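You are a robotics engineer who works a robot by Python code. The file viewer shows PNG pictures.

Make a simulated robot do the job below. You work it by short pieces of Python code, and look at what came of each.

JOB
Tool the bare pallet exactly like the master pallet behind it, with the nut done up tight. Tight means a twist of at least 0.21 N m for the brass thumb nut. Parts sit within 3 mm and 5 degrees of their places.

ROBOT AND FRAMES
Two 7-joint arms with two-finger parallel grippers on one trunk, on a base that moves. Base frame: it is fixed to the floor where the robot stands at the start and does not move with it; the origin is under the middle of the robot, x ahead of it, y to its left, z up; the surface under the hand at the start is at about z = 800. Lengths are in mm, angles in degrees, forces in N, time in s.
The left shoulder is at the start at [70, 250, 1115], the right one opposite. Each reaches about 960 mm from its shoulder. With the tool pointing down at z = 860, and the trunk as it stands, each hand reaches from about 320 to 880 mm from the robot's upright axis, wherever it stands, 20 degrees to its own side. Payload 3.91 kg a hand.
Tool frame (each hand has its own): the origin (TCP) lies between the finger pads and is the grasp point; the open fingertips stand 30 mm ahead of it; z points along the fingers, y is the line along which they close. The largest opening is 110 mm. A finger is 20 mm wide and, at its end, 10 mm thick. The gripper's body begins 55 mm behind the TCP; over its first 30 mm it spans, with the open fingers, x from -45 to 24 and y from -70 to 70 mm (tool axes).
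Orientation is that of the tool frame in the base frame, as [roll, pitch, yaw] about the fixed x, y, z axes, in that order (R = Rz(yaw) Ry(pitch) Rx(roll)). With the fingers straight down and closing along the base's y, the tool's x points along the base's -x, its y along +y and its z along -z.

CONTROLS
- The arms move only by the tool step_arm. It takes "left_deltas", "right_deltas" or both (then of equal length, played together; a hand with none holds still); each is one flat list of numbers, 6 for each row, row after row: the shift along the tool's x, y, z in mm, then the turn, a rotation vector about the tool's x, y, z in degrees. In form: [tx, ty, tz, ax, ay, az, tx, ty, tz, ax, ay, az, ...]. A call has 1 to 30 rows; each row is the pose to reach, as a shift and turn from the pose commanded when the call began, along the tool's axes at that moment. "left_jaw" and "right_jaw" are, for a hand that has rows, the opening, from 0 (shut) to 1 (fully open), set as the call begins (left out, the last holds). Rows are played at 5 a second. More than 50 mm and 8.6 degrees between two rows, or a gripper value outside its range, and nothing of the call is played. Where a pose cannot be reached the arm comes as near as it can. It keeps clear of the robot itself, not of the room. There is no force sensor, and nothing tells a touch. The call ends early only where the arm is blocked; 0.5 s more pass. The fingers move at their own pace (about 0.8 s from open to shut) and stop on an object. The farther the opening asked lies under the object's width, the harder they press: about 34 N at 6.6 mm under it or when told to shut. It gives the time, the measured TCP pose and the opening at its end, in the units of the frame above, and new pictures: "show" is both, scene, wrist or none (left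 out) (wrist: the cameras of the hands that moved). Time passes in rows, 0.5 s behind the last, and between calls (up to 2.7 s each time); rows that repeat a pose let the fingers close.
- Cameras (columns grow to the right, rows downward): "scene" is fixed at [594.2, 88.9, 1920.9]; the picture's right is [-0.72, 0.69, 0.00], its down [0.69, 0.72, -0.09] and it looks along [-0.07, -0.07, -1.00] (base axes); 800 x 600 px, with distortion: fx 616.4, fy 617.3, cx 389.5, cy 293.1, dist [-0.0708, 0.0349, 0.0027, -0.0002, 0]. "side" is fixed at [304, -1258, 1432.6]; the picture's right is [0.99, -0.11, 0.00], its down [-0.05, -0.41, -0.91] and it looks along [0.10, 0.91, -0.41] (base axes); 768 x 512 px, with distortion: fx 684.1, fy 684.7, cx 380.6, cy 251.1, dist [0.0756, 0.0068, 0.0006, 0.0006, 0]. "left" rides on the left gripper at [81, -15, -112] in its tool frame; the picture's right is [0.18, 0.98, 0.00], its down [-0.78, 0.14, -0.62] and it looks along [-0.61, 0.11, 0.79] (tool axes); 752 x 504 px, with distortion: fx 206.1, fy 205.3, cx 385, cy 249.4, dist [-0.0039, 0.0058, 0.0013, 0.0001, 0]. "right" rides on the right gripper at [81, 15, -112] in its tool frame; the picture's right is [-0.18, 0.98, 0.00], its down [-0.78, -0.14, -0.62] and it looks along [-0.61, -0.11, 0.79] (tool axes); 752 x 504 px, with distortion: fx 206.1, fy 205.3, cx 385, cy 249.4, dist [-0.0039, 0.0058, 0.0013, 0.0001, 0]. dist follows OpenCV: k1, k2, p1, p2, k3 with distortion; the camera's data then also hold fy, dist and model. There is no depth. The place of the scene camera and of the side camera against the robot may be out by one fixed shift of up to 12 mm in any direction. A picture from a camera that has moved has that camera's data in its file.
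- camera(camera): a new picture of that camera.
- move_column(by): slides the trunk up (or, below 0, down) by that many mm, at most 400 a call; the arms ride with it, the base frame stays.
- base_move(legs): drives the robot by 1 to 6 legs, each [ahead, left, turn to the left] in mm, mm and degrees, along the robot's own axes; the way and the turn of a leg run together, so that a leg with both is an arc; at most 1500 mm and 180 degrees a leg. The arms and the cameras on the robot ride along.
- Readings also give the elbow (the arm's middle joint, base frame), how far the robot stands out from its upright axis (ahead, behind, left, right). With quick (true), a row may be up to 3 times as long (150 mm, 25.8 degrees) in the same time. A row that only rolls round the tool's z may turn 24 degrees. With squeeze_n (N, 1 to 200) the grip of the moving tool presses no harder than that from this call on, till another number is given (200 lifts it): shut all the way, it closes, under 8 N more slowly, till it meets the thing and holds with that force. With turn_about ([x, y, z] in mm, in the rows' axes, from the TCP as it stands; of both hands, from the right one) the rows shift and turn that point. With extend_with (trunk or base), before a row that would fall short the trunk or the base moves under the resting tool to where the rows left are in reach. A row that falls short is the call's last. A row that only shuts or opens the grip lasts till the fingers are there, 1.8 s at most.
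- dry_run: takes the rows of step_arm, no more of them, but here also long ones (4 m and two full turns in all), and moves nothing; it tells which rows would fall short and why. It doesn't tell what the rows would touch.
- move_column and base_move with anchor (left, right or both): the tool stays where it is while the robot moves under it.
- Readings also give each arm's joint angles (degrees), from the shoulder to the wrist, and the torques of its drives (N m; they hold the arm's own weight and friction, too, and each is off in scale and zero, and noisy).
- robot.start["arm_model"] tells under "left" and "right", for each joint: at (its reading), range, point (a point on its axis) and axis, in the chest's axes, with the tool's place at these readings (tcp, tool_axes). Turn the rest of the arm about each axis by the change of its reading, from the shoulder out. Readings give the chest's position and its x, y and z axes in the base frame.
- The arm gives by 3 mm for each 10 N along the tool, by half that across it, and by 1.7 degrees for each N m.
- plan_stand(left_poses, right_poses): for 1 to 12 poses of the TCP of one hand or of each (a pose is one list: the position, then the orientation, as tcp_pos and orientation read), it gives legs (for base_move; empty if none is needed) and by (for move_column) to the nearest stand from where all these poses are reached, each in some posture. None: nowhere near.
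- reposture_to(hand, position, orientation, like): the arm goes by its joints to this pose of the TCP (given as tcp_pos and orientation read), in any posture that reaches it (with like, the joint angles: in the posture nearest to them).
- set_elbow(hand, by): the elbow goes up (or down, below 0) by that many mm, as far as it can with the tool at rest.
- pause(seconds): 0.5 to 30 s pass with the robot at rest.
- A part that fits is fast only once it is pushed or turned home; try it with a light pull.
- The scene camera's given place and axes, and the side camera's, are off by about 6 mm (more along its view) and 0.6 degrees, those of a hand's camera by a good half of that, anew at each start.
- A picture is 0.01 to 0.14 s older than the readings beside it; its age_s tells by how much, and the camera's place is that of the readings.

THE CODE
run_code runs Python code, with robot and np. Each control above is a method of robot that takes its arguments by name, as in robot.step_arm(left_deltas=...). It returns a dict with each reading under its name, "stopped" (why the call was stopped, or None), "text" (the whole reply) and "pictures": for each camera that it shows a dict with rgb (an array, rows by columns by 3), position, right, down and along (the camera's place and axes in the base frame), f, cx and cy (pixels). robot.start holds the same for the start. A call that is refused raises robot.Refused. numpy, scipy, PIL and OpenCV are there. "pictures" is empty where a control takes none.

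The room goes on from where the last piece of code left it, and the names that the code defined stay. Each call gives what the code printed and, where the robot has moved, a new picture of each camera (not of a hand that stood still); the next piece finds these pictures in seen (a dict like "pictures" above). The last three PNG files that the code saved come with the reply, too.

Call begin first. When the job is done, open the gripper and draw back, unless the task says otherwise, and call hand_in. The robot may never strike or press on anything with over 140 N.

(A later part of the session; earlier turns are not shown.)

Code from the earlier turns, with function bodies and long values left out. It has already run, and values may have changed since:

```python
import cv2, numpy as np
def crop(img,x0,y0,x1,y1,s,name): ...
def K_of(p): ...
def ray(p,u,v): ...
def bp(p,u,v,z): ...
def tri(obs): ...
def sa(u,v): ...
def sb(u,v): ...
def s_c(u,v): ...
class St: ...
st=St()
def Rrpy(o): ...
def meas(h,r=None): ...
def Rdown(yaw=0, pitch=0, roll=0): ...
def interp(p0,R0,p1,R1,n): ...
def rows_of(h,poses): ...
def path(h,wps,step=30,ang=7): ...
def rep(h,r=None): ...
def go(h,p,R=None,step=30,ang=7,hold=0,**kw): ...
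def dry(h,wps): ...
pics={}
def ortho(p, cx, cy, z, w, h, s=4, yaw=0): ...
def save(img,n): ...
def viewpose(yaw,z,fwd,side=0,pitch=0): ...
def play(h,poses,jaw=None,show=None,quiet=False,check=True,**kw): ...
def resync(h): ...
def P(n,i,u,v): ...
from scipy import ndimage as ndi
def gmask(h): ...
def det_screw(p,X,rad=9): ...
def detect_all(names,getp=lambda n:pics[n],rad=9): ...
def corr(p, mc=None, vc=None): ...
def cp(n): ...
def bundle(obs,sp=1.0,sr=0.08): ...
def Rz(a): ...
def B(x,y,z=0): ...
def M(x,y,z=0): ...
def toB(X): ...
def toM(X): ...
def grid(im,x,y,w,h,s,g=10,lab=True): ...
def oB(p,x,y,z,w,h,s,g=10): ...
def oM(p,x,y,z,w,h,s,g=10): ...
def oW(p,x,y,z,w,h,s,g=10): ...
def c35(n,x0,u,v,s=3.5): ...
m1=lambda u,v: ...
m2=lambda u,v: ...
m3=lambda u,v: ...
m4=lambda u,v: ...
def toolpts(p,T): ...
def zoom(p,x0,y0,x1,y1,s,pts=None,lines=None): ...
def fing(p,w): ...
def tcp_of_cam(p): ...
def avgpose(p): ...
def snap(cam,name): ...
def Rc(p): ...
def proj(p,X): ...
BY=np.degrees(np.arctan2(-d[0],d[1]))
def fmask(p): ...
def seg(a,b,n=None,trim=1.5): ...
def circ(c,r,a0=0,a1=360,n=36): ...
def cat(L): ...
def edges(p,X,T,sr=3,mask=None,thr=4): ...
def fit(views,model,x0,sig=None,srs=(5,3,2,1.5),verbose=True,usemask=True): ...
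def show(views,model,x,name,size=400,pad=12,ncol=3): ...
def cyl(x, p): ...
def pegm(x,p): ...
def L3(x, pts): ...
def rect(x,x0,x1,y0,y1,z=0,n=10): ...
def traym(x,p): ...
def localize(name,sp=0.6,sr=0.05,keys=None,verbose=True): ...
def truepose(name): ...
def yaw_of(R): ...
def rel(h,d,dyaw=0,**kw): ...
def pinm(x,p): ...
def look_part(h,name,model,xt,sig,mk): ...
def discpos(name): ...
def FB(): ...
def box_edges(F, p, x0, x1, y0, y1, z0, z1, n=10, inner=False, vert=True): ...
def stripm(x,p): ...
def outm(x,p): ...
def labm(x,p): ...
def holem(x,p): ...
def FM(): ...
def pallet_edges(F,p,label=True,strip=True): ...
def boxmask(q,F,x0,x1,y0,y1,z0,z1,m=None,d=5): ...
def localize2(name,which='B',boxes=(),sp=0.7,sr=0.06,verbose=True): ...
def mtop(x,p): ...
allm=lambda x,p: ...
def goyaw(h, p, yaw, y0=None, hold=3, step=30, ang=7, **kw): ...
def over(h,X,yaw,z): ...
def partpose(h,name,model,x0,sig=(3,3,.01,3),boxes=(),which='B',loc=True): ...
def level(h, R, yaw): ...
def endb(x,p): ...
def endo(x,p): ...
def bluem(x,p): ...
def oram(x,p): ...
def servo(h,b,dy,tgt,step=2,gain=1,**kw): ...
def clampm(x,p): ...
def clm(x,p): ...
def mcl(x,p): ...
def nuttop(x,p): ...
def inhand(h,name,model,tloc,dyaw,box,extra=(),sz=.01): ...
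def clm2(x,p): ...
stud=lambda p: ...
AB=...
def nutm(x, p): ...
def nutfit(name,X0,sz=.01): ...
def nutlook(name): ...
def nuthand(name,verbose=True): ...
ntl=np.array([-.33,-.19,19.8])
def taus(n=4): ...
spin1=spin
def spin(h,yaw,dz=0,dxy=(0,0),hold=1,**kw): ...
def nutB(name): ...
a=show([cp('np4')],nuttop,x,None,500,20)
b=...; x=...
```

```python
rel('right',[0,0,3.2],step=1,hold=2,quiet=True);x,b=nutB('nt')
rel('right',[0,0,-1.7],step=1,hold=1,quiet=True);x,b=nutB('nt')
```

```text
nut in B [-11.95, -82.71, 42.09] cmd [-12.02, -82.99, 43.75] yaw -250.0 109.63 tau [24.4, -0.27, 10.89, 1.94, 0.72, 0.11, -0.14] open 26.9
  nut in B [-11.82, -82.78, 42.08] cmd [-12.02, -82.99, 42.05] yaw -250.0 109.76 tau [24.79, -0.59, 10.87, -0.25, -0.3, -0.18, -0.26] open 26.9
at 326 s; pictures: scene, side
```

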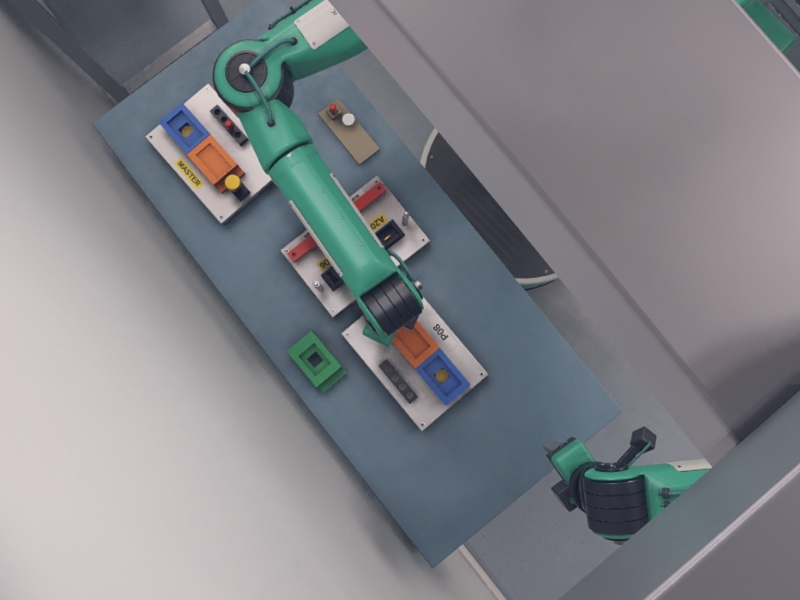

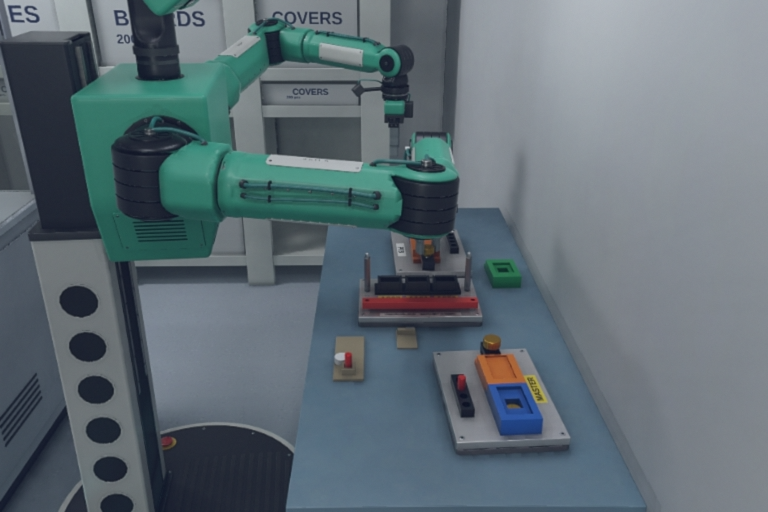

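```python
def regrip(sq,y=55):
    rel('right',[0,0,0],jaw=40,hold=2,quiet=True)
    spin('right',y,rate=16,hold=2)
    x,b=nutB('nr');t,R=truepose('nr');d=np.array([-12,-83])-toB(t)[:2]
    if np.abs(d).max()>.5: rel('right',Rz(BY)@np.r_[d*.6,0],hold=1,quiet=True)
    rel('right',[0,0,0],jaw=0,squeeze_n=sq,hold=6,quiet=True);print('regripped, elbow',st.last['right_elbow']);return nutB('nr')
def stroke(ys,pitch=1.25,lim=.13):
    for y in ys:
        spin('right',y,dz=(y-st.yaw['right'])/360*pitch,rate=8);x,b=nutB('nt')
        if st.last['right_joint torques'][6]+.17>lim:
            T=taus(4);print('tau7',T[6])
            if T[6]+.17>lim:return True
    return False
regrip(15)
hit=stroke([0,-60,-120,-180,-250]);print(hit)
if not hit:
    regrip(15);hit=stroke([0,-60,-120,-180,-250]);print(hit)
x,b=nutB('nt');show([cp('nt')],nuttop,x,'a.png',500,30)
```

```text
nut in B [-11.66, -83.6, 42.83] cmd [-12.02, -82.99, 42.05] yaw 55.0 54.85 tau [23.64, -0.16, 9.58, -0.74, -0.17, -0.2, -0.12] open 39.8
regripped, elbow [464.0, -325.2, 1120.9]
  nut in B [-11.75, -83.25, 42.96] cmd [-11.98, -82.58, 42.05] yaw 55.0 54.67 tau [23.6, -0.64, 10.03, -1.06, -0.36, -0.39, -0.16] open 27.1
  nut in B [-12.09, -83.28, 42.9] cmd [-11.98, -82.58, 41.86] yaw 0.0 -0.12 tau [22.64, 0.35, 9.56, 0.16, 0.1, 0.01, -0.15] open 27.1
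  nut in B [-12.41, -83.14, 42.54] cmd [-11.98, -82.58, 41.65] yaw -60.0 -60.03 tau [22.34, -1.03, 9.49, 1.61, 0.68, -0.22, -0.11] open 27.1
  nut in B [-12.25, -82.64, 42.47] cmd [-11.98, -82.58, 41.44] yaw -120.0 -120.35 tau [22.87, -1.28, 9.15, 1.05, 0.86, -0.17, -0.08] open 27.1
  nut in B [-11.9, -82.69, 42.08] cmd [-11.98, -82.58, 41.24] yaw -180.0 179.6 tau [21.91, -1.11, 9.36, 1.49, 0.66, -0.01, -0.09] open 27.1
  nut in B [-11.77, -83.18, 41.93] cmd [-11.98, -82.58, 40.99] yaw -250.0 109.76 tau [22.18, -0.88, 9.17, 1.95, 1.02, -0.17, -0.09] open 27.1
False
  nut in B [-11.49, -82.52, 41.78] cmd [-11.98, -82.58, 40.99] yaw 55.0 54.95 tau [22.79, 0.06, 9.4, -0.38, -0.21, -0.23, -0.1] open 39.9
regripped, elbow [464.3, -326.9, 1126.9]
  nut in B [-11.48, -82.8, 41.72] cmd [-11.98, -82.58, 40.99] yaw 55.0 54.94 tau [22.83, 0.24, 9.12, -0.09, 0.27, 0.16, -0.13] open 27.5
  nut in B [-11.62, -83.2, 41.7] cmd [-11.98, -82.58, 40.8] yaw 0.0 0.15 tau [22.16, -0.12, 9.5, 1.27, 0.64, 0.1, -0.2] open 27.5
  nut in B [-12.09, -83.59, 41.47] cmd [-11.98, -82.58, 40.59] yaw -60.0 -60.07 tau [22.92, -0.14, 9.76, -1.52, -0.19, -0.03, -0.14] open 27.5
  nut in B [-12.6, -83.24, 41.34] cmd [-11.98, -82.58, 40.38] yaw -120.0 -120.05 tau [22.43, 0.13, 9.34, 0.25, 0.16, 0.13, -0.13] open 27.5
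  nut in B [-12.62, -82.72, 40.85] cmd [-11.98, -82.58, 40.18] yaw -180.0 179.75 tau [22.42, -0.34, 9.28, 0.14, 0.2, 0.2, -0.15] open 27.5
  nut in B [-11.95, -82.65, 40.83] cmd [-11.98, -82.58, 39.93] yaw -250.0 109.7 tau [22.53, 0.24, 9.44, 0.4, 0.16, 0.18, -0.14] open 27.5
False
  nut in B [-11.96, -82.64, 40.83] cmd [-11.98, -82.58, 39.93] yaw -250.0 109.7 tau [22.53, 0.24, 9.44, 0.4, 0.16, 0.18, -0.14] open 27.5
at 363 s; pictures: scene, side, a.png
```

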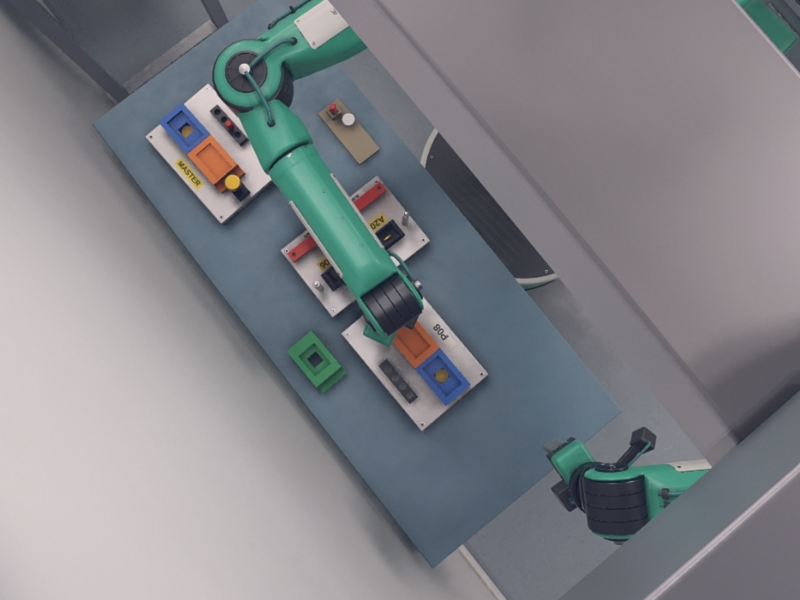

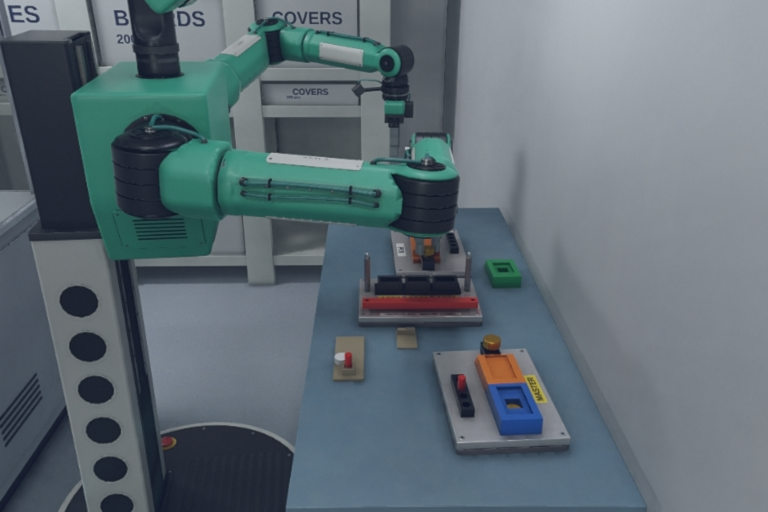

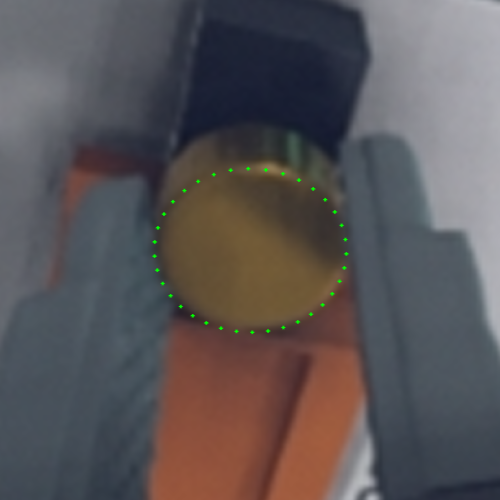

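```python
regrip(15)
hit=stroke(list(range(35,-251,-20))+[-255]);print(hit,st.yaw['right'])
```

```text
nut in B [-11.33, -82.79, 40.86] cmd [-11.98, -82.58, 39.93] yaw 55.0 54.97 tau [23.37, -0.66, 9.52, -0.83, -0.11, -0.16, -0.12] open 40.6
regripped, elbow [463.6, -326.5, 1120.4]
  nut in B [-11.4, -82.8, 40.97] cmd [-11.98, -82.58, 39.93] yaw 55.0 54.95 tau [23.11, 0.14, 8.82, 0.1, 0.02, 0.16, -0.07] open 27.2
  nut in B [-11.48, -82.99, 41.05] cmd [-11.98, -82.58, 39.86] yaw 35.0 34.96 tau [23.66, -0.54, 10.07, -1.36, -0.24, -0.35, -0.1] open 27.2
  nut in B [-11.57, -83.05, 40.84] cmd [-11.98, -82.58, 39.79] yaw 15.0 14.66 tau [22.35, -0.48, 9.36, 1.25, 0.69, -0.17, -0.15] open 27.2
  nut in B [-11.66, -83.36, 40.84] cmd [-11.98, -82.58, 39.72] yaw -5.0 -5.0 tau [22.06, -0.93, 9.78, 1.2, 0.81, -0.11, -0.15] open 27.2
  nut in B [-11.92, -83.48, 40.99] cmd [-11.98, -82.58, 39.66] yaw -25.0 -25.18 tau [22.47, -1.4, 10.2, 0.31, 0.35, -0.46, -0.14] open 27.2
  nut in B [-12.06, -83.59, 40.72] cmd [-11.98, -82.58, 39.59] yaw -45.0 -45.08 tau [21.39, -0.97, 8.79, 1.49, 0.71, -0.18, -0.11] open 27.2
  nut in B [-12.09, -83.46, 40.71] cmd [-11.98, -82.58, 39.52] yaw -65.0 -65.07 tau [21.92, -0.38, 9.14, -0.97, -0.15, -0.34, -0.13] open 27.2
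  nut in B [-12.34, -83.44, 40.59] cmd [-11.98, -82.58, 39.45] yaw -85.0 -84.95 tau [21.4, 0.24, 8.55, 0.35, 0.17, 0.0, -0.15] open 27.2
  nut in B [-12.39, -83.28, 40.63] cmd [-11.98, -82.58, 39.38] yaw -105.0 -105.08 tau [21.1, 0.22, 8.31, 0.35, 0.25, 0.07, -0.13] open 27.2
  nut in B [-12.49, -83.2, 40.56] cmd [-11.98, -82.58, 39.31] yaw -125.0 -125.01 tau [21.45, -0.53, 8.68, -0.42, -0.41, -0.26, -0.09] open 27.2
  nut in B [-12.51, -82.96, 40.43] cmd [-11.98, -82.58, 39.24] yaw -145.0 -144.92 tau [22.06, -0.74, 9.17, -1.31, -0.31, -0.36, -0.16] open 27.2
  nut in B [-12.51, -82.81, 40.18] cmd [-11.98, -82.58, 39.17] yaw -165.0 -165.2 tau [22.96, -0.71, 9.83, -1.05, -0.36, -0.24, -0.14] open 27.2
  nut in B [-12.42, -82.61, 39.93] cmd [-11.98, -82.58, 39.1] yaw -185.0 174.87 tau [21.9, -0.19, 9.06, -0.69, -0.36, -0.33, -0.1] open 27.2
  nut in B [-12.29, -82.87, 40.15] cmd [-11.98, -82.58, 39.03] yaw -205.0 154.79 tau [22.75, 0.4, 9.53, 0.29, -0.02, 0.19, -0.12] open 27.2
  nut in B [-12.16, -82.77, 40.09] cmd [-11.98, -82.58, 38.96] yaw -225.0 135.05 tau [21.56, 0.27, 8.46, 0.04, 0.33, 0.11, -0.11] open 27.2
  nut in B [-11.96, -82.75, 40.03] cmd [-11.98, -82.58, 38.89] yaw -245.0 114.86 tau [21.45, -0.66, 8.99, -0.7, -0.15, -0.26, -0.14] open 27.2
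  nut in B [-11.94, -82.79, 39.93] cmd [-11.98, -82.58, 38.86] yaw -255.0 105.29 tau [22.14, 0.37, 9.13, 0.73, 0.07, 0.13, -0.14] open 27.2
False -255.0
at 385 s; pictures: scene, right, side
```

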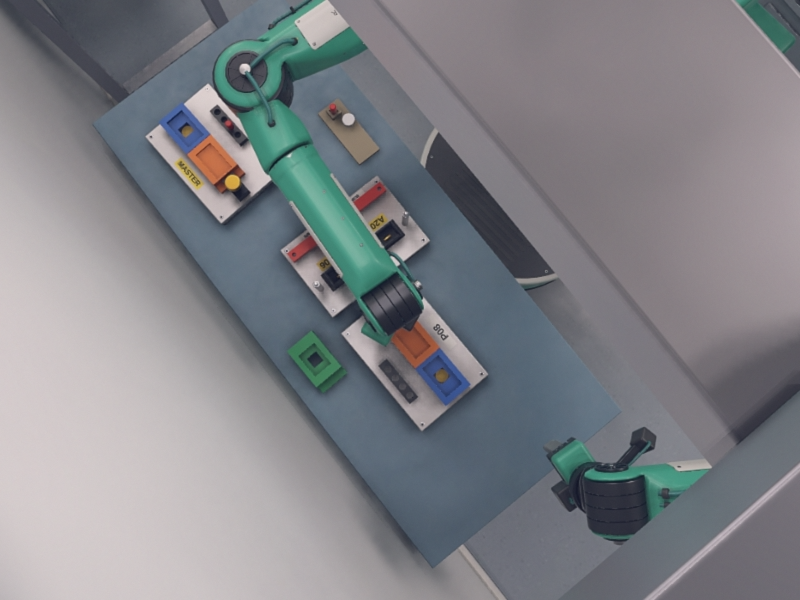

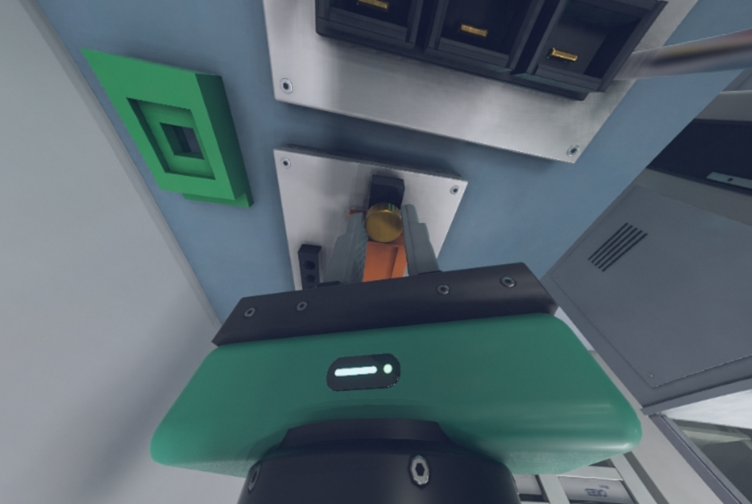

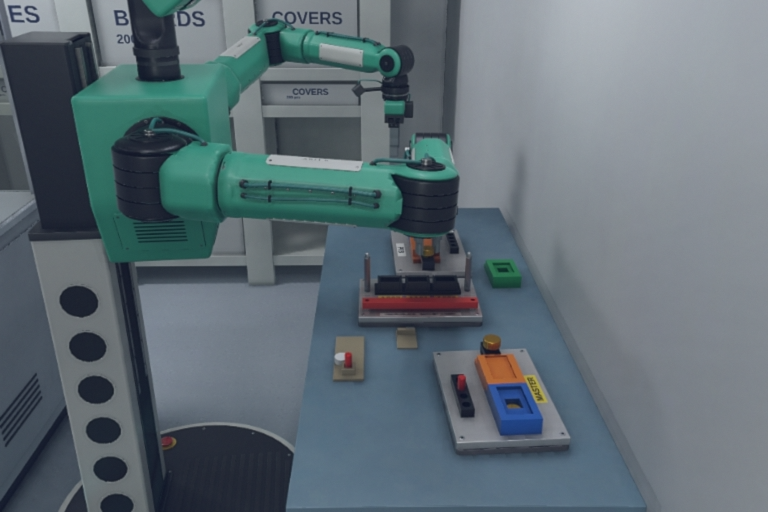

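```python
regrip(15)
hit=stroke(list(range(40,-251,-15)));print(hit,st.yaw['right'])
```

```text
nut in B [-11.36, -82.68, 39.54] cmd [-11.98, -82.58, 38.86] yaw 55.0 54.88 tau [23.27, -0.53, 9.73, -0.88, -0.02, -0.18, -0.17] open 40.2
regripped, elbow [464.1, -330.8, 1120.4]
  nut in B [-11.29, -82.4, 39.12] cmd [-11.98, -82.58, 38.86] yaw 55.0 54.88 tau [23.09, -0.21, 8.92, 0.58, 0.26, 0.11, -0.1] open 27.2
  nut in B [-11.29, -82.63, 39.17] cmd [-11.98, -82.58, 38.8] yaw 40.0 40.3 tau [22.31, 0.15, 9.35, 0.62, 0.5, 0.11, -0.12] open 27.2
  nut in B [-11.17, -82.63, 38.67] cmd [-11.98, -82.58, 38.75] yaw 25.0 24.94 tau [22.01, -1.23, 9.42, 1.8, 0.77, -0.07, -0.16] open 27.2
  nut in B [-11.17, -83.0, 39.03] cmd [-11.98, -82.58, 38.7] yaw 10.0 9.98 tau [22.26, -1.91, 10.1, 0.1, 0.33, -0.61, -0.12] open 27.2
  nut in B [-11.14, -83.37, 38.9] cmd [-11.98, -82.58, 38.65] yaw -5.0 -5.01 tau [21.8, -0.94, 9.38, 1.84, 0.8, -0.16, -0.13] open 27.2
  nut in B [-11.44, -83.6, 39.21] cmd [-11.98, -82.58, 38.6] yaw -20.0 -20.15 tau [21.72, -1.03, 9.41, 1.64, 0.81, -0.06, -0.1] open 27.2
  nut in B [-11.57, -83.83, 38.97] cmd [-11.98, -82.58, 38.54] yaw -35.0 -35.07 tau [22.79, -0.45, 9.79, -1.31, -0.11, -0.16, -0.12] open 27.2
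  nut in B [-11.77, -83.91, 38.89] cmd [-11.98, -82.58, 38.49] yaw -50.0 -50.23 tau [22.21, -0.96, 9.74, 1.35, 0.62, -0.16, -0.1] open 27.2
  nut in B [-11.96, -83.9, 38.87] cmd [-11.98, -82.58, 38.44] yaw -65.0 -64.97 tau [22.39, -1.6, 10.33, 0.54, 0.27, -0.5, -0.11] open 27.2
  nut in B [-12.12, -83.87, 38.81] cmd [-11.98, -82.58, 38.39] yaw -80.0 -80.02 tau [23.1, -1.51, 10.27, 1.12, 0.53, -0.62, -0.09] open 27.2
  nut in B [-12.37, -83.78, 38.73] cmd [-11.98, -82.58, 38.34] yaw -95.0 -94.87 tau [22.31, -1.31, 10.5, 0.95, 0.32, -0.69, -0.13] open 27.2
  nut in B [-12.57, -83.62, 38.75] cmd [-11.98, -82.58, 38.28] yaw -110.0 -110.2 tau [22.28, -1.55, 10.57, 1.06, 0.27, -0.77, -0.13] open 27.2
  nut in B [-12.71, -83.47, 38.71] cmd [-11.98, -82.58, 38.23] yaw -125.0 -124.92 tau [22.91, -0.79, 10.54, -0.68, -0.11, -0.52, -0.15] open 27.2
  nut in B [-12.75, -83.28, 38.66] cmd [-11.98, -82.58, 38.18] yaw -140.0 -140.07 tau [23.17, -0.85, 10.23, -1.33, -0.36, -0.37, -0.12] open 27.2
  nut in B [-12.95, -83.07, 38.51] cmd [-11.98, -82.58, 38.13] yaw -155.0 -155.06 tau [21.76, -0.23, 9.24, -1.24, -0.3, -0.39, -0.05] open 27.2
  nut in B [-12.77, -82.84, 38.63] cmd [-11.98, -82.58, 38.08] yaw -170.0 -169.93 tau [22.64, -0.19, 9.08, -0.47, -0.31, -0.5, -0.01] open 27.1
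tau7 -0.0525
  nut in B [-12.68, -82.57, 38.06] cmd [-11.98, -82.58, 38.02] yaw -185.0 175.51 tau [21.85, -0.75, 9.1, -1.34, -0.39, -0.35, 0.03] open 27.1
tau7 -0.0225
True -185.0
at 409 s; pictures: scene, right, side
```

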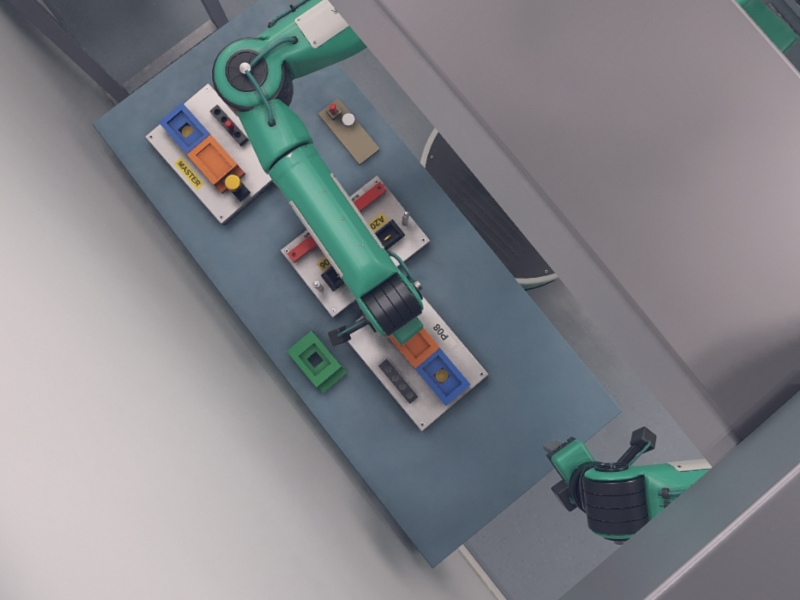

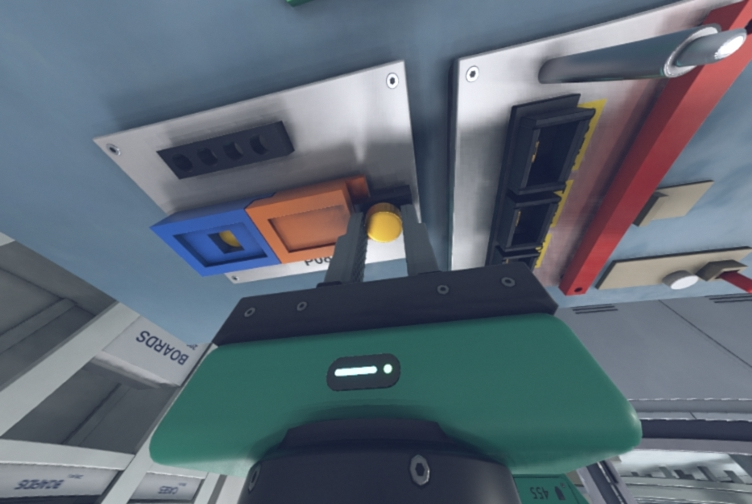

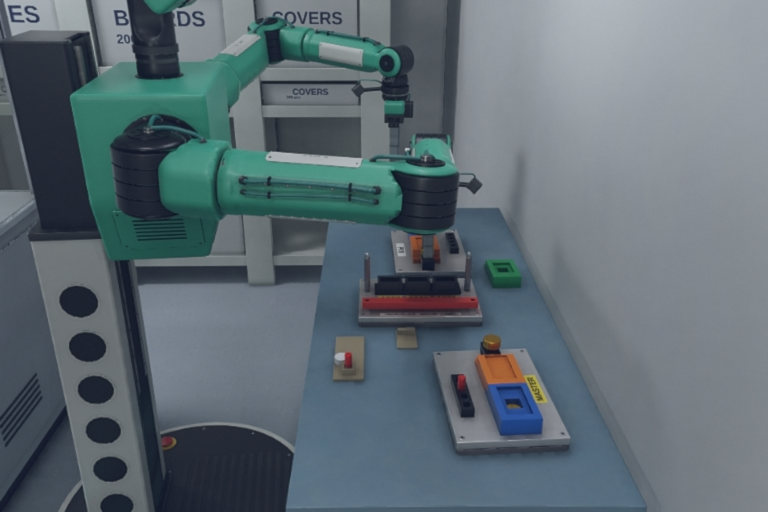

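```python
rel('right',[0,0,0],jaw=40,hold=2,quiet=True)
rel('right',[0,0,0.6],hold=0,quiet=True)
spin('right',30,rate=16,hold=1)
spin('right',20,rate=5,hold=1)
T0=taus(10);print('baseline open',np.round(T0,3).tolist())
x,b=nutB('nr');t,R=truepose('nr');d=np.array([-12,-83])-toB(t)[:2];print(d)
if np.abs(d).max()>.4: rel('right',Rz(BY)@np.r_[d*.7,0],hold=1,quiet=True)
rel('right',[0,0,0],jaw=0,squeeze_n=200,hold=6,quiet=True);x,b=nutB('nr')
print('gripped',np.round(taus(6),3).tolist())
ims=[]
for i in range(12):
    spin('right',st.yaw['right']-8,dz=-.02,rate=4,hold=1);T=taus(6);x,b=nutB('nt%d'%i)
    print('   yaw',st.yaw['right'],'twist',round(T[6]-T0[6],3));ims.append(show([cp('nt%d'%i)],nuttop,x,None,300,12))
    if T[6]-T0[6]>0.33:break
while len(ims)%4:ims.append(np.zeros_like(ims[0]))
save(np.vstack([np.hstack(ims[i:i+4]) for i in range(0,len(ims),4)]),'a.png')
```

```text
baseline open [23.198, -0.299, 9.63, -0.734, -0.111, -0.251, -0.156]
  nut in B [-11.7, -83.22, 38.49] cmd [-11.98, -82.58, 38.62] yaw 20.0 19.98 tau [23.19, -0.35, 9.64, -0.72, -0.12, -0.27, -0.15] open 40.1
[0.1 0.1]
  nut in B [-11.5, -82.96, 38.51] cmd [-11.98, -82.58, 38.62] yaw 20.0 20.01 tau [23.3, -0.16, 9.65, -0.75, -0.18, -0.25, -0.15] open 26.9
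gripped [23.233, -0.177, 9.662, -0.835, -0.16, -0.248, -0.135]
  nut in B [-11.56, -83.13, 38.71] cmd [-11.98, -82.58, 38.6] yaw 12.0 11.86 tau [22.22, -0.26, 8.81, -1.27, -0.35, -0.41, -0.1] open 26.9
   yaw 12.0 twist 0.126
  nut in B [-11.59, -83.14, 38.74] cmd [-11.98, -82.58, 38.58] yaw 4.0 4.0 tau [22.14, -0.33, 8.88, -1.36, -0.33, -0.42, -0.06] open 26.9
   yaw 4.0 twist 0.139
  nut in B [-11.55, -83.31, 38.67] cmd [-11.98, -82.58, 38.56] yaw -4.0 -4.07 tau [21.55, 0.23, 7.98, -0.04, 0.29, 0.11, -0.06] open 26.9
   yaw -4.0 twist 0.154
  nut in B [-11.8, -83.4, 39.0] cmd [-11.98, -82.58, 38.54] yaw -12.0 -12.03 tau [21.46, 0.14, 7.91, -0.1, 0.28, 0.1, -0.06] open 26.9
   yaw -12.0 twist 0.153
  nut in B [-11.86, -83.42, 38.94] cmd [-11.98, -82.58, 38.52] yaw -20.0 -20.03 tau [21.94, -0.25, 8.58, -1.16, -0.25, -0.32, -0.04] open 26.9
   yaw -20.0 twist 0.188
  nut in B [-11.94, -83.62, 38.86] cmd [-11.98, -82.58, 38.5] yaw -28.0 -27.75 tau [23.55, -0.2, 10.17, -1.29, -0.41, -0.41, -0.06] open 26.9
   yaw -28.0 twist 0.168
  nut in B [-11.92, -83.54, 38.73] cmd [-11.98, -82.58, 38.48] yaw -36.0 -36.07 tau [22.86, 0.33, 9.07, -0.1, 0.2, 0.14, 0.0] open 26.9
   yaw -36.0 twist 0.243
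  nut in B [-12.05, -83.5, 38.7] cmd [-11.98, -82.58, 38.46] yaw -44.0 -43.79 tau [21.75, 0.2, 8.2, -0.15, 0.22, 0.09, -0.01] open 26.9
   yaw -44.0 twist 0.233
  nut in B [-12.14, -83.53, 38.74] cmd [-11.98, -82.58, 38.44] yaw -52.0 -51.8 tau [22.05, -0.29, 8.85, -1.14, -0.31, -0.39, -0.03] open 26.9
   yaw -52.0 twist 0.246
  nut in B [-12.39, -83.22, 38.59] cmd [-11.98, -82.58, 38.42] yaw -60.0 -59.82 tau [21.57, 0.41, 8.04, -0.16, 0.31, 0.18, 0.01] open 27.1
   yaw -60.0 twist 0.256
  nut in B [-12.43, -83.08, 38.52] cmd [-11.98, -82.58, 38.4] yaw -68.0 -67.89 tau [21.56, 0.29, 8.06, 0.04, 0.33, 0.14, 0.01] open 26.8
   yaw -68.0 twist 0.284
  nut in B [-12.37, -83.15, 38.38] cmd [-11.98, -82.58, 38.38] yaw -76.0 -75.77 tau [21.54, 0.06, 8.18, 0.27, 0.39, 0.07, 0.04] open 27.1
   yaw -76.0 twist 0.266
at 463 s; pictures: scene, right, side, a.png
```

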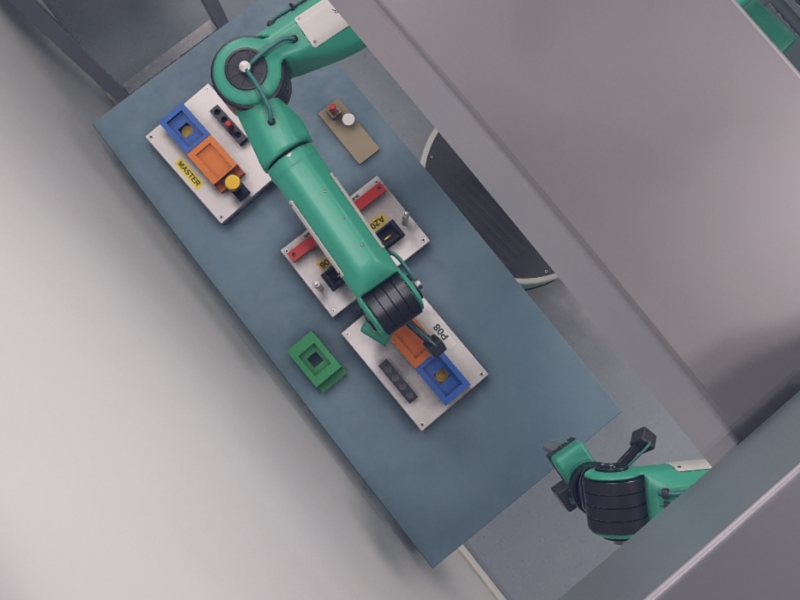

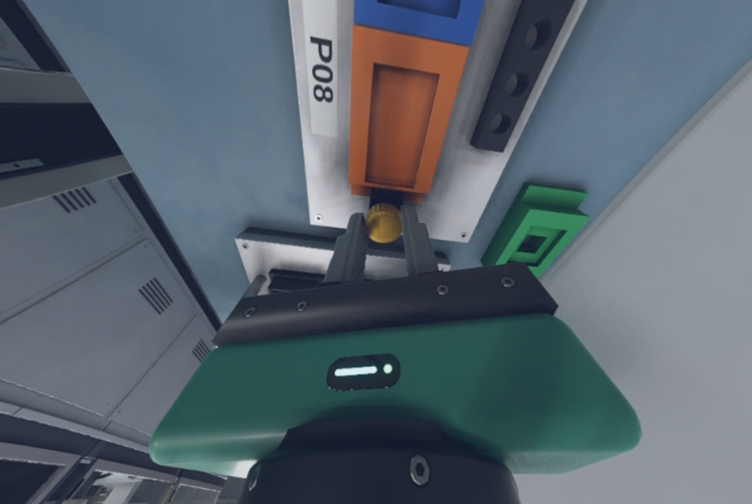

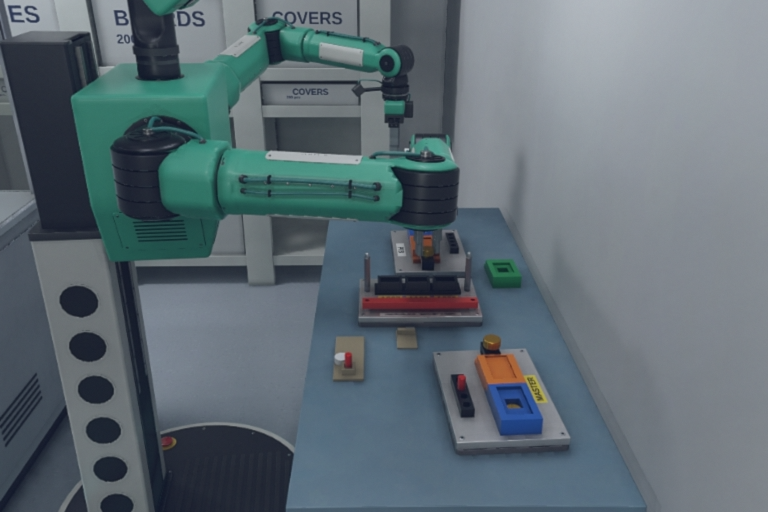

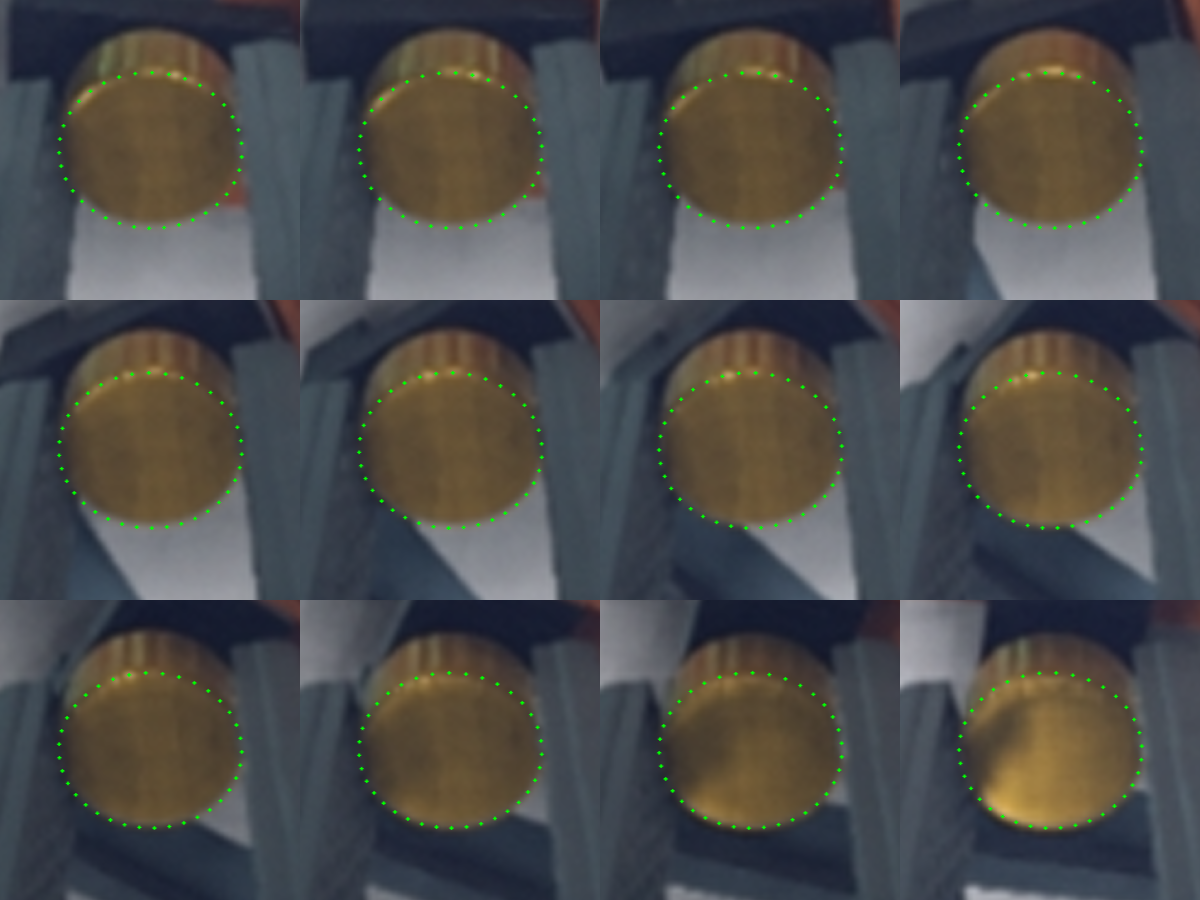

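```python
for i in range(7):
    spin('right',st.yaw['right']-8,dz=-.02,rate=4,hold=1);L=[st.last['right_joint torques'][6]]
    for k in range(7):
        st.last=robot.pause(seconds=.5);L.append(st.last['right_joint torques'][6])
    L=np.array(L)-T0[6];print('yaw',st.yaw['right'],'ori',st.last['right_orientation'],'twist',np.round(L,2).tolist(),round(L[2:].mean(),3))
    if L[2:].mean()>0.36:break
x,b=nutB('nt');show([cp('nt')],nuttop,x,'a.png',500,30)
```

```text
yaw -84.0 ori [179.9, 0.2, 96.1] twist [0.32, 0.24, 0.15, 0.16, 0.16, 0.18, 0.17, 0.18] 0.163
yaw -92.0 ori [-179.9, 0.4, 88.2] twist [0.36, 0.16, 0.2, 0.17, 0.16, 0.16, 0.16, 0.15] 0.163
yaw -100.0 ori [-180.0, 0.2, 80.0] twist [0.58, 0.32, 0.24, 0.2, 0.19, 0.18, 0.15, 0.19] 0.188
yaw -108.0 ori [-180.0, 0.4, 72.3] twist [0.44, 0.28, 0.2, 0.2, 0.19, 0.21, 0.18, 0.16] 0.186
yaw -116.0 ori [179.9, 0.4, 64.3] twist [0.47, 0.31, 0.24, 0.2, 0.18, 0.17, 0.18, 0.17] 0.186
yaw -124.0 ori [179.8, 0.0, 56.2] twist [0.49, 0.34, 0.27, 0.25, 0.21, 0.18, 0.18, 0.17] 0.206
yaw -132.0 ori [179.5, 0.2, 48.2] twist [0.41, 0.29, 0.25, 0.18, 0.18, 0.17, 0.18, 0.2] 0.189
  nut in B [-12.41, -83.02, 38.39] cmd [-11.98, -82.58, 38.24] yaw -132.0 -131.69 tau [23.38, -0.28, 9.93, -0.82, -0.21, -0.35, 0.04] open 27.4
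at 493 s; pictures: scene, right, side, a.png
```

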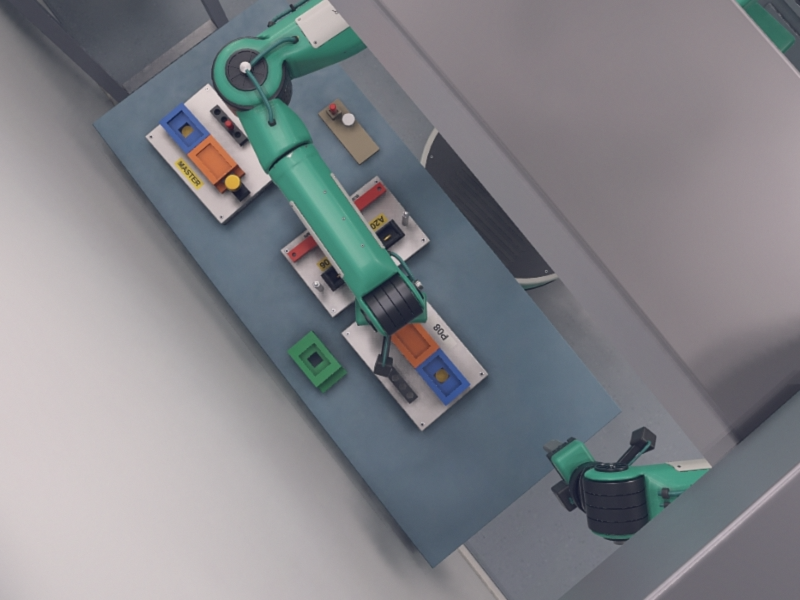

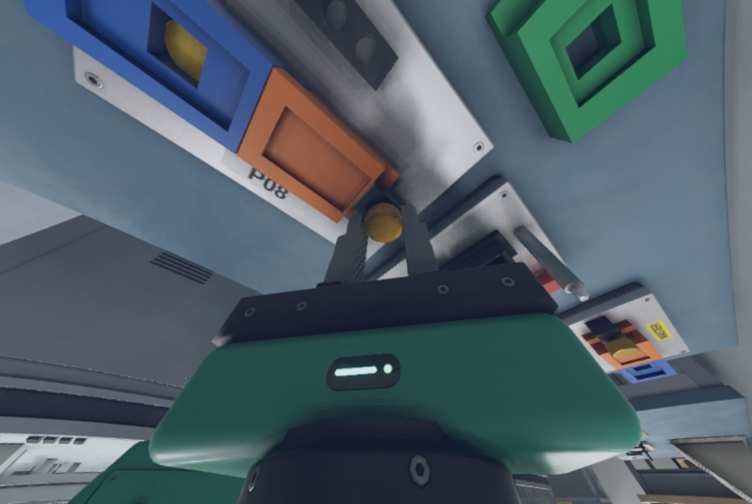

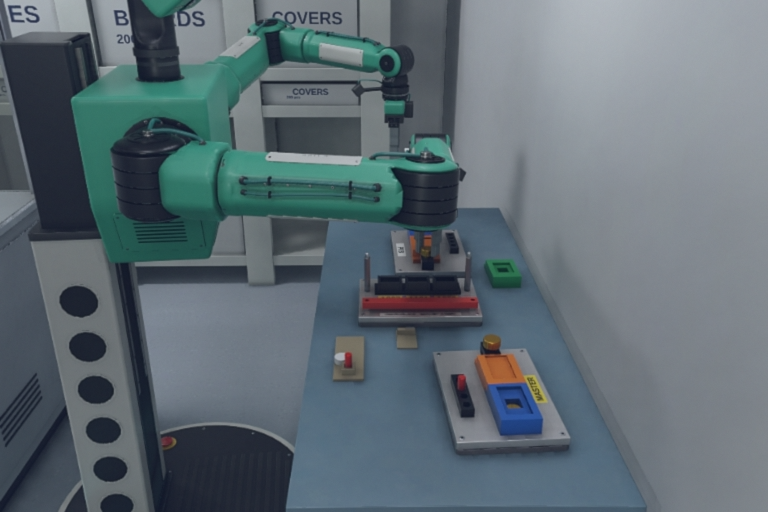

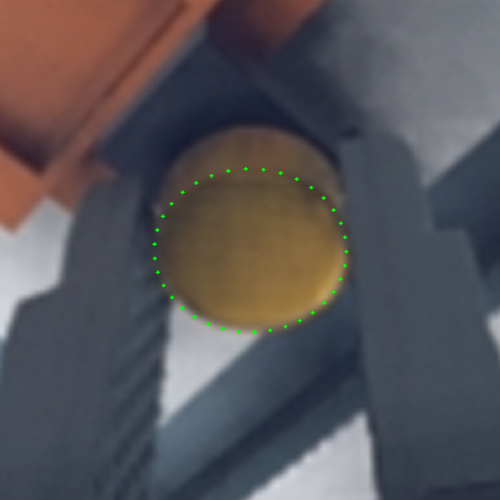

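```python
def unwrap(name,world=False,zs=np.arange(2.5,12,.25),s=6,ctr=None):
    p=cp(name);t,R=truepose(name);c=B(-12,-83,38.3) if ctr is None else ctr
    d=p['position'][:2]-c[:2];a0=np.degrees(np.arctan2(d[1],d[0]));a=np.radians(a0+np.arange(-70,70,1/s))
    X=np.stack([np.broadcast_to(c[0]+14*np.cos(a)[None],(len(zs),len(a))),np.broadcast_to(c[1]+14*np.sin(a)[None],(len(zs),len(a))),np.broadcast_to((c[2]-zs)[:,None],(len(zs),len(a)))],-1)
    u=proj(p,X.reshape(-1,3)).reshape(len(zs),len(a),2).astype('f4');return cv2.remap(p['rgb'],u[...,0],u[...,1],cv2.INTER_CUBIC),a0
rows=[]
for n in['nr']+['nt%d'%i for i in range(12)]+['nt']:
    t,R=truepose(n);im,a0=unwrap(n,ctr=t+R@[-.1,0,20.0],s=8);g=im.astype('f4').mean(2).mean(0);g=g/ndi.gaussian_filter1d(g,60)
    band=np.tile(np.clip(128+(g-1)*600,0,255).astype('u1')[None,:,None],(40,1,3));im=cv2.normalize(im,None,0,255,cv2.NORM_MINMAX);im=np.vstack([im,band]);cv2.putText(im,'%s %.0f'%(n,yaw_of(R)),(2,14),0,.5,(255,255,0),1);rows.append(im)
save(np.vstack(rows),'a.png')
```

```text
at 493 s; pictures: a.png
```

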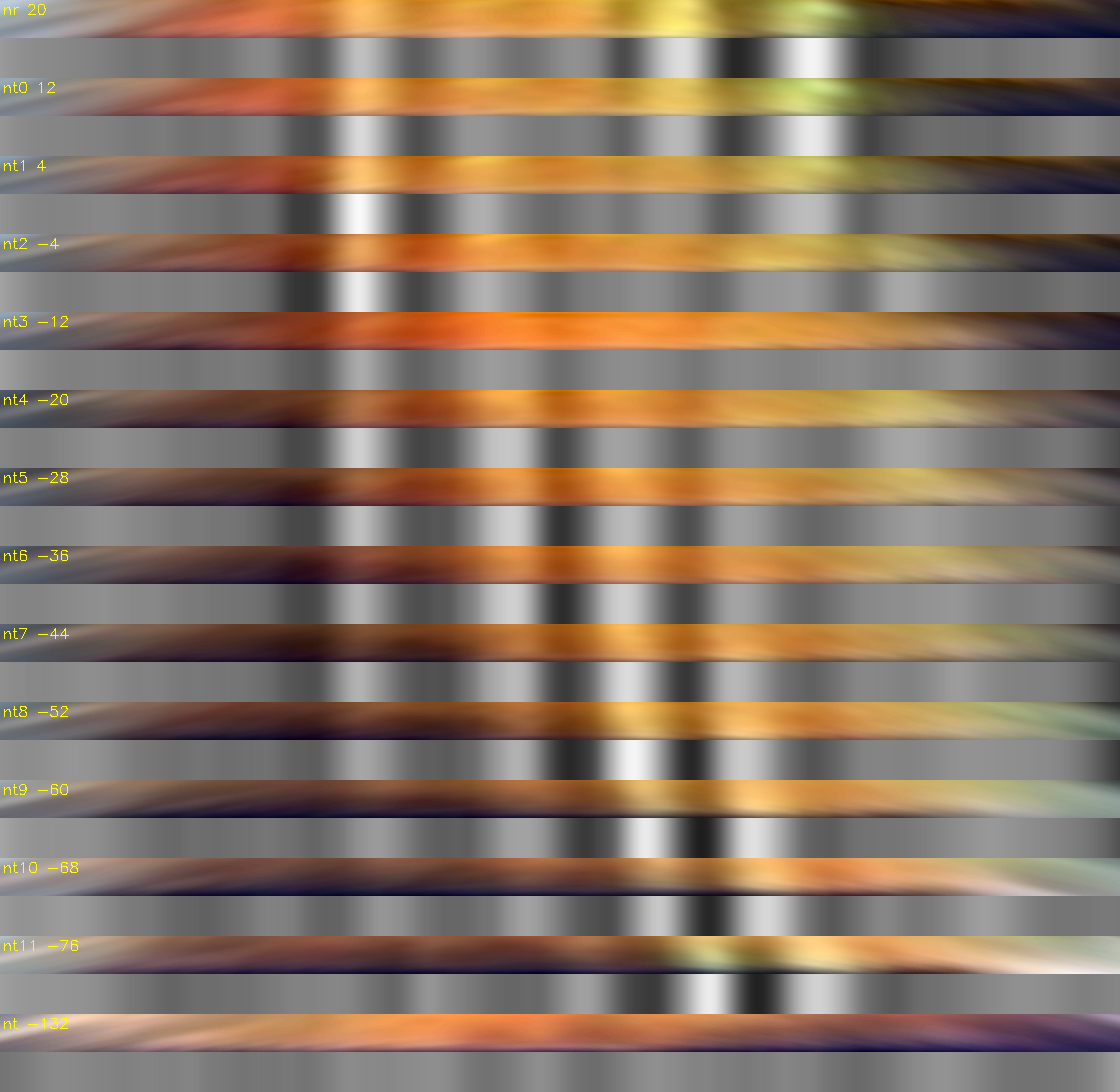

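```python
rel('right',[0,0,0],jaw=40,hold=2,quiet=True)
spin('right',-20,rate=16,hold=1);spin('right',-28,rate=4,hold=1)
T0=taus(6);print('baseline',round(T0[6],3))
x,b=nutB('k0');t,R=truepose('k0');d=np.array([-12,-83])-toB(t)[:2];print(d)
if np.abs(d).max()>.4: rel('right',Rz(BY)@np.r_[d*.7,0],hold=1,quiet=True)
rel('right',[0,0,0],jaw=0,squeeze_n=200,hold=6,quiet=True);x,b=nutB('k1');N=['k0','k1']
for i,(dy_,rate) in enumerate([(2,.25),(4,.5),(8,2),(8,4),(8,4)]):
    spin('right',st.yaw['right']-dy_,rate=rate,hold=0);L=[st.last['right_joint torques'][6]];Y=[st.last['right_joint angles'][6]]
    for k in range(3):
        st.last=robot.pause(seconds=.5);L.append(st.last['right_joint torques'][6]);Y.append(st.last['right_joint angles'][6])
    print('yaw',st.yaw['right'],'twist',np.round(np.array(L)-T0[6],2).tolist(),Y);x,b=nutB('k%d'%(i+2));N.append('k%d'%(i+2))
rel('right',[0,0,0],jaw=40,hold=2,quiet=True);print('open again',round(taus(5)[6],3))
spin('right',-28,rate=8,hold=2);nutB('k9');N.append('k9')
rows=[]
for n in N:
    t,R=truepose(n);im,a0=unwrap(n,ctr=B(-12,-83,38.3),s=8);g=im.astype('f4').mean(2).mean(0);g=g/ndi.gaussian_filter1d(g,60)
    band=np.tile(np.clip(128+(g-1)*600,0,255).astype('u1')[None,:,None],(40,1,3));im=cv2.normalize(im,None,0,255,cv2.NORM_MINMAX);im=np.vstack([im,band])
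    if n=='k0':aref=a0
    im=np.roll(im,int(round((a0-aref)*8)),1);cv2.putText(im,'%s %.0f'%(n,yaw_of(R)),(2,14),0,.5,(255,255,0),1);rows.append(im)
save(np.vstack(rows),'a.png')
```

```text
baseline -0.175
  nut in B [-11.32, -83.92, 38.26] cmd [-11.98, -82.58, 38.24] yaw -28.0 -27.9 tau [23.23, -0.31, 9.61, -0.52, -0.13, -0.28, -0.16] open 40.1
[-0.4  0.6]
  nut in B [-12.42, -83.42, 38.65] cmd [-12.27, -82.2, 38.24] yaw -28.0 -27.94 tau [23.26, -0.11, 9.61, -0.75, -0.14, -0.23, -0.11] open 26.7
yaw -30.0 twist [0.52, 0.32, 0.26, 0.23] [-69.3, -69.0, -69.0, -68.9]
  nut in B [-12.11, -83.4, 38.48] cmd [-12.27, -82.2, 38.24] yaw -30.0 -29.93 tau [23.09, -1.39, 10.32, -0.26, 0.19, -0.69, 0.05] open 26.7
yaw -34.0 twist [0.52, 0.38, 0.31, 0.25] [-65.6, -65.3, -65.2, -65.2]
  nut in B [-12.37, -83.21, 38.47] cmd [-12.27, -82.2, 38.24] yaw -34.0 -33.55 tau [23.06, -1.37, 10.29, -0.11, 0.21, -0.73, 0.07] open 26.9
yaw -42.0 twist [0.46, 0.34, 0.26, 0.2] [-57.7, -57.5, -57.4, -57.4]
  nut in B [-12.61, -83.07, 38.45] cmd [-12.27, -82.2, 38.24] yaw -42.0 -41.56 tau [23.46, -0.22, 9.98, -1.26, -0.29, -0.39, 0.03] open 27.1
yaw -50.0 twist [0.32, 0.25, 0.26, 0.22] [-48.9, -48.8, -48.8, -48.8]
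  nut in B [-12.62, -82.95, 38.48] cmd [-12.27, -82.2, 38.24] yaw -50.0 -49.94 tau [23.38, -0.3, 9.98, -1.07, -0.24, -0.41, 0.04] open 27.1
yaw -58.0 twist [0.36, 0.12, 0.26, 0.2] [-41.2, -41.1, -41.1, -41.1]
  nut in B [-12.39, -83.13, 38.42] cmd [-12.27, -82.2, 38.24] yaw -58.0 -57.77 tau [22.14, -0.57, 9.16, -1.18, -0.23, -0.51, 0.02] open 26.6
open again -0.152
  nut in B [-12.12, -83.02, 38.91] cmd [-12.27, -82.2, 38.24] yaw -28.0 -28.05 tau [23.6, -0.72, 9.64, -0.88, -0.09, -0.23, -0.11] open 40.7
at 520 s; pictures: scene, right, side, a.png
```

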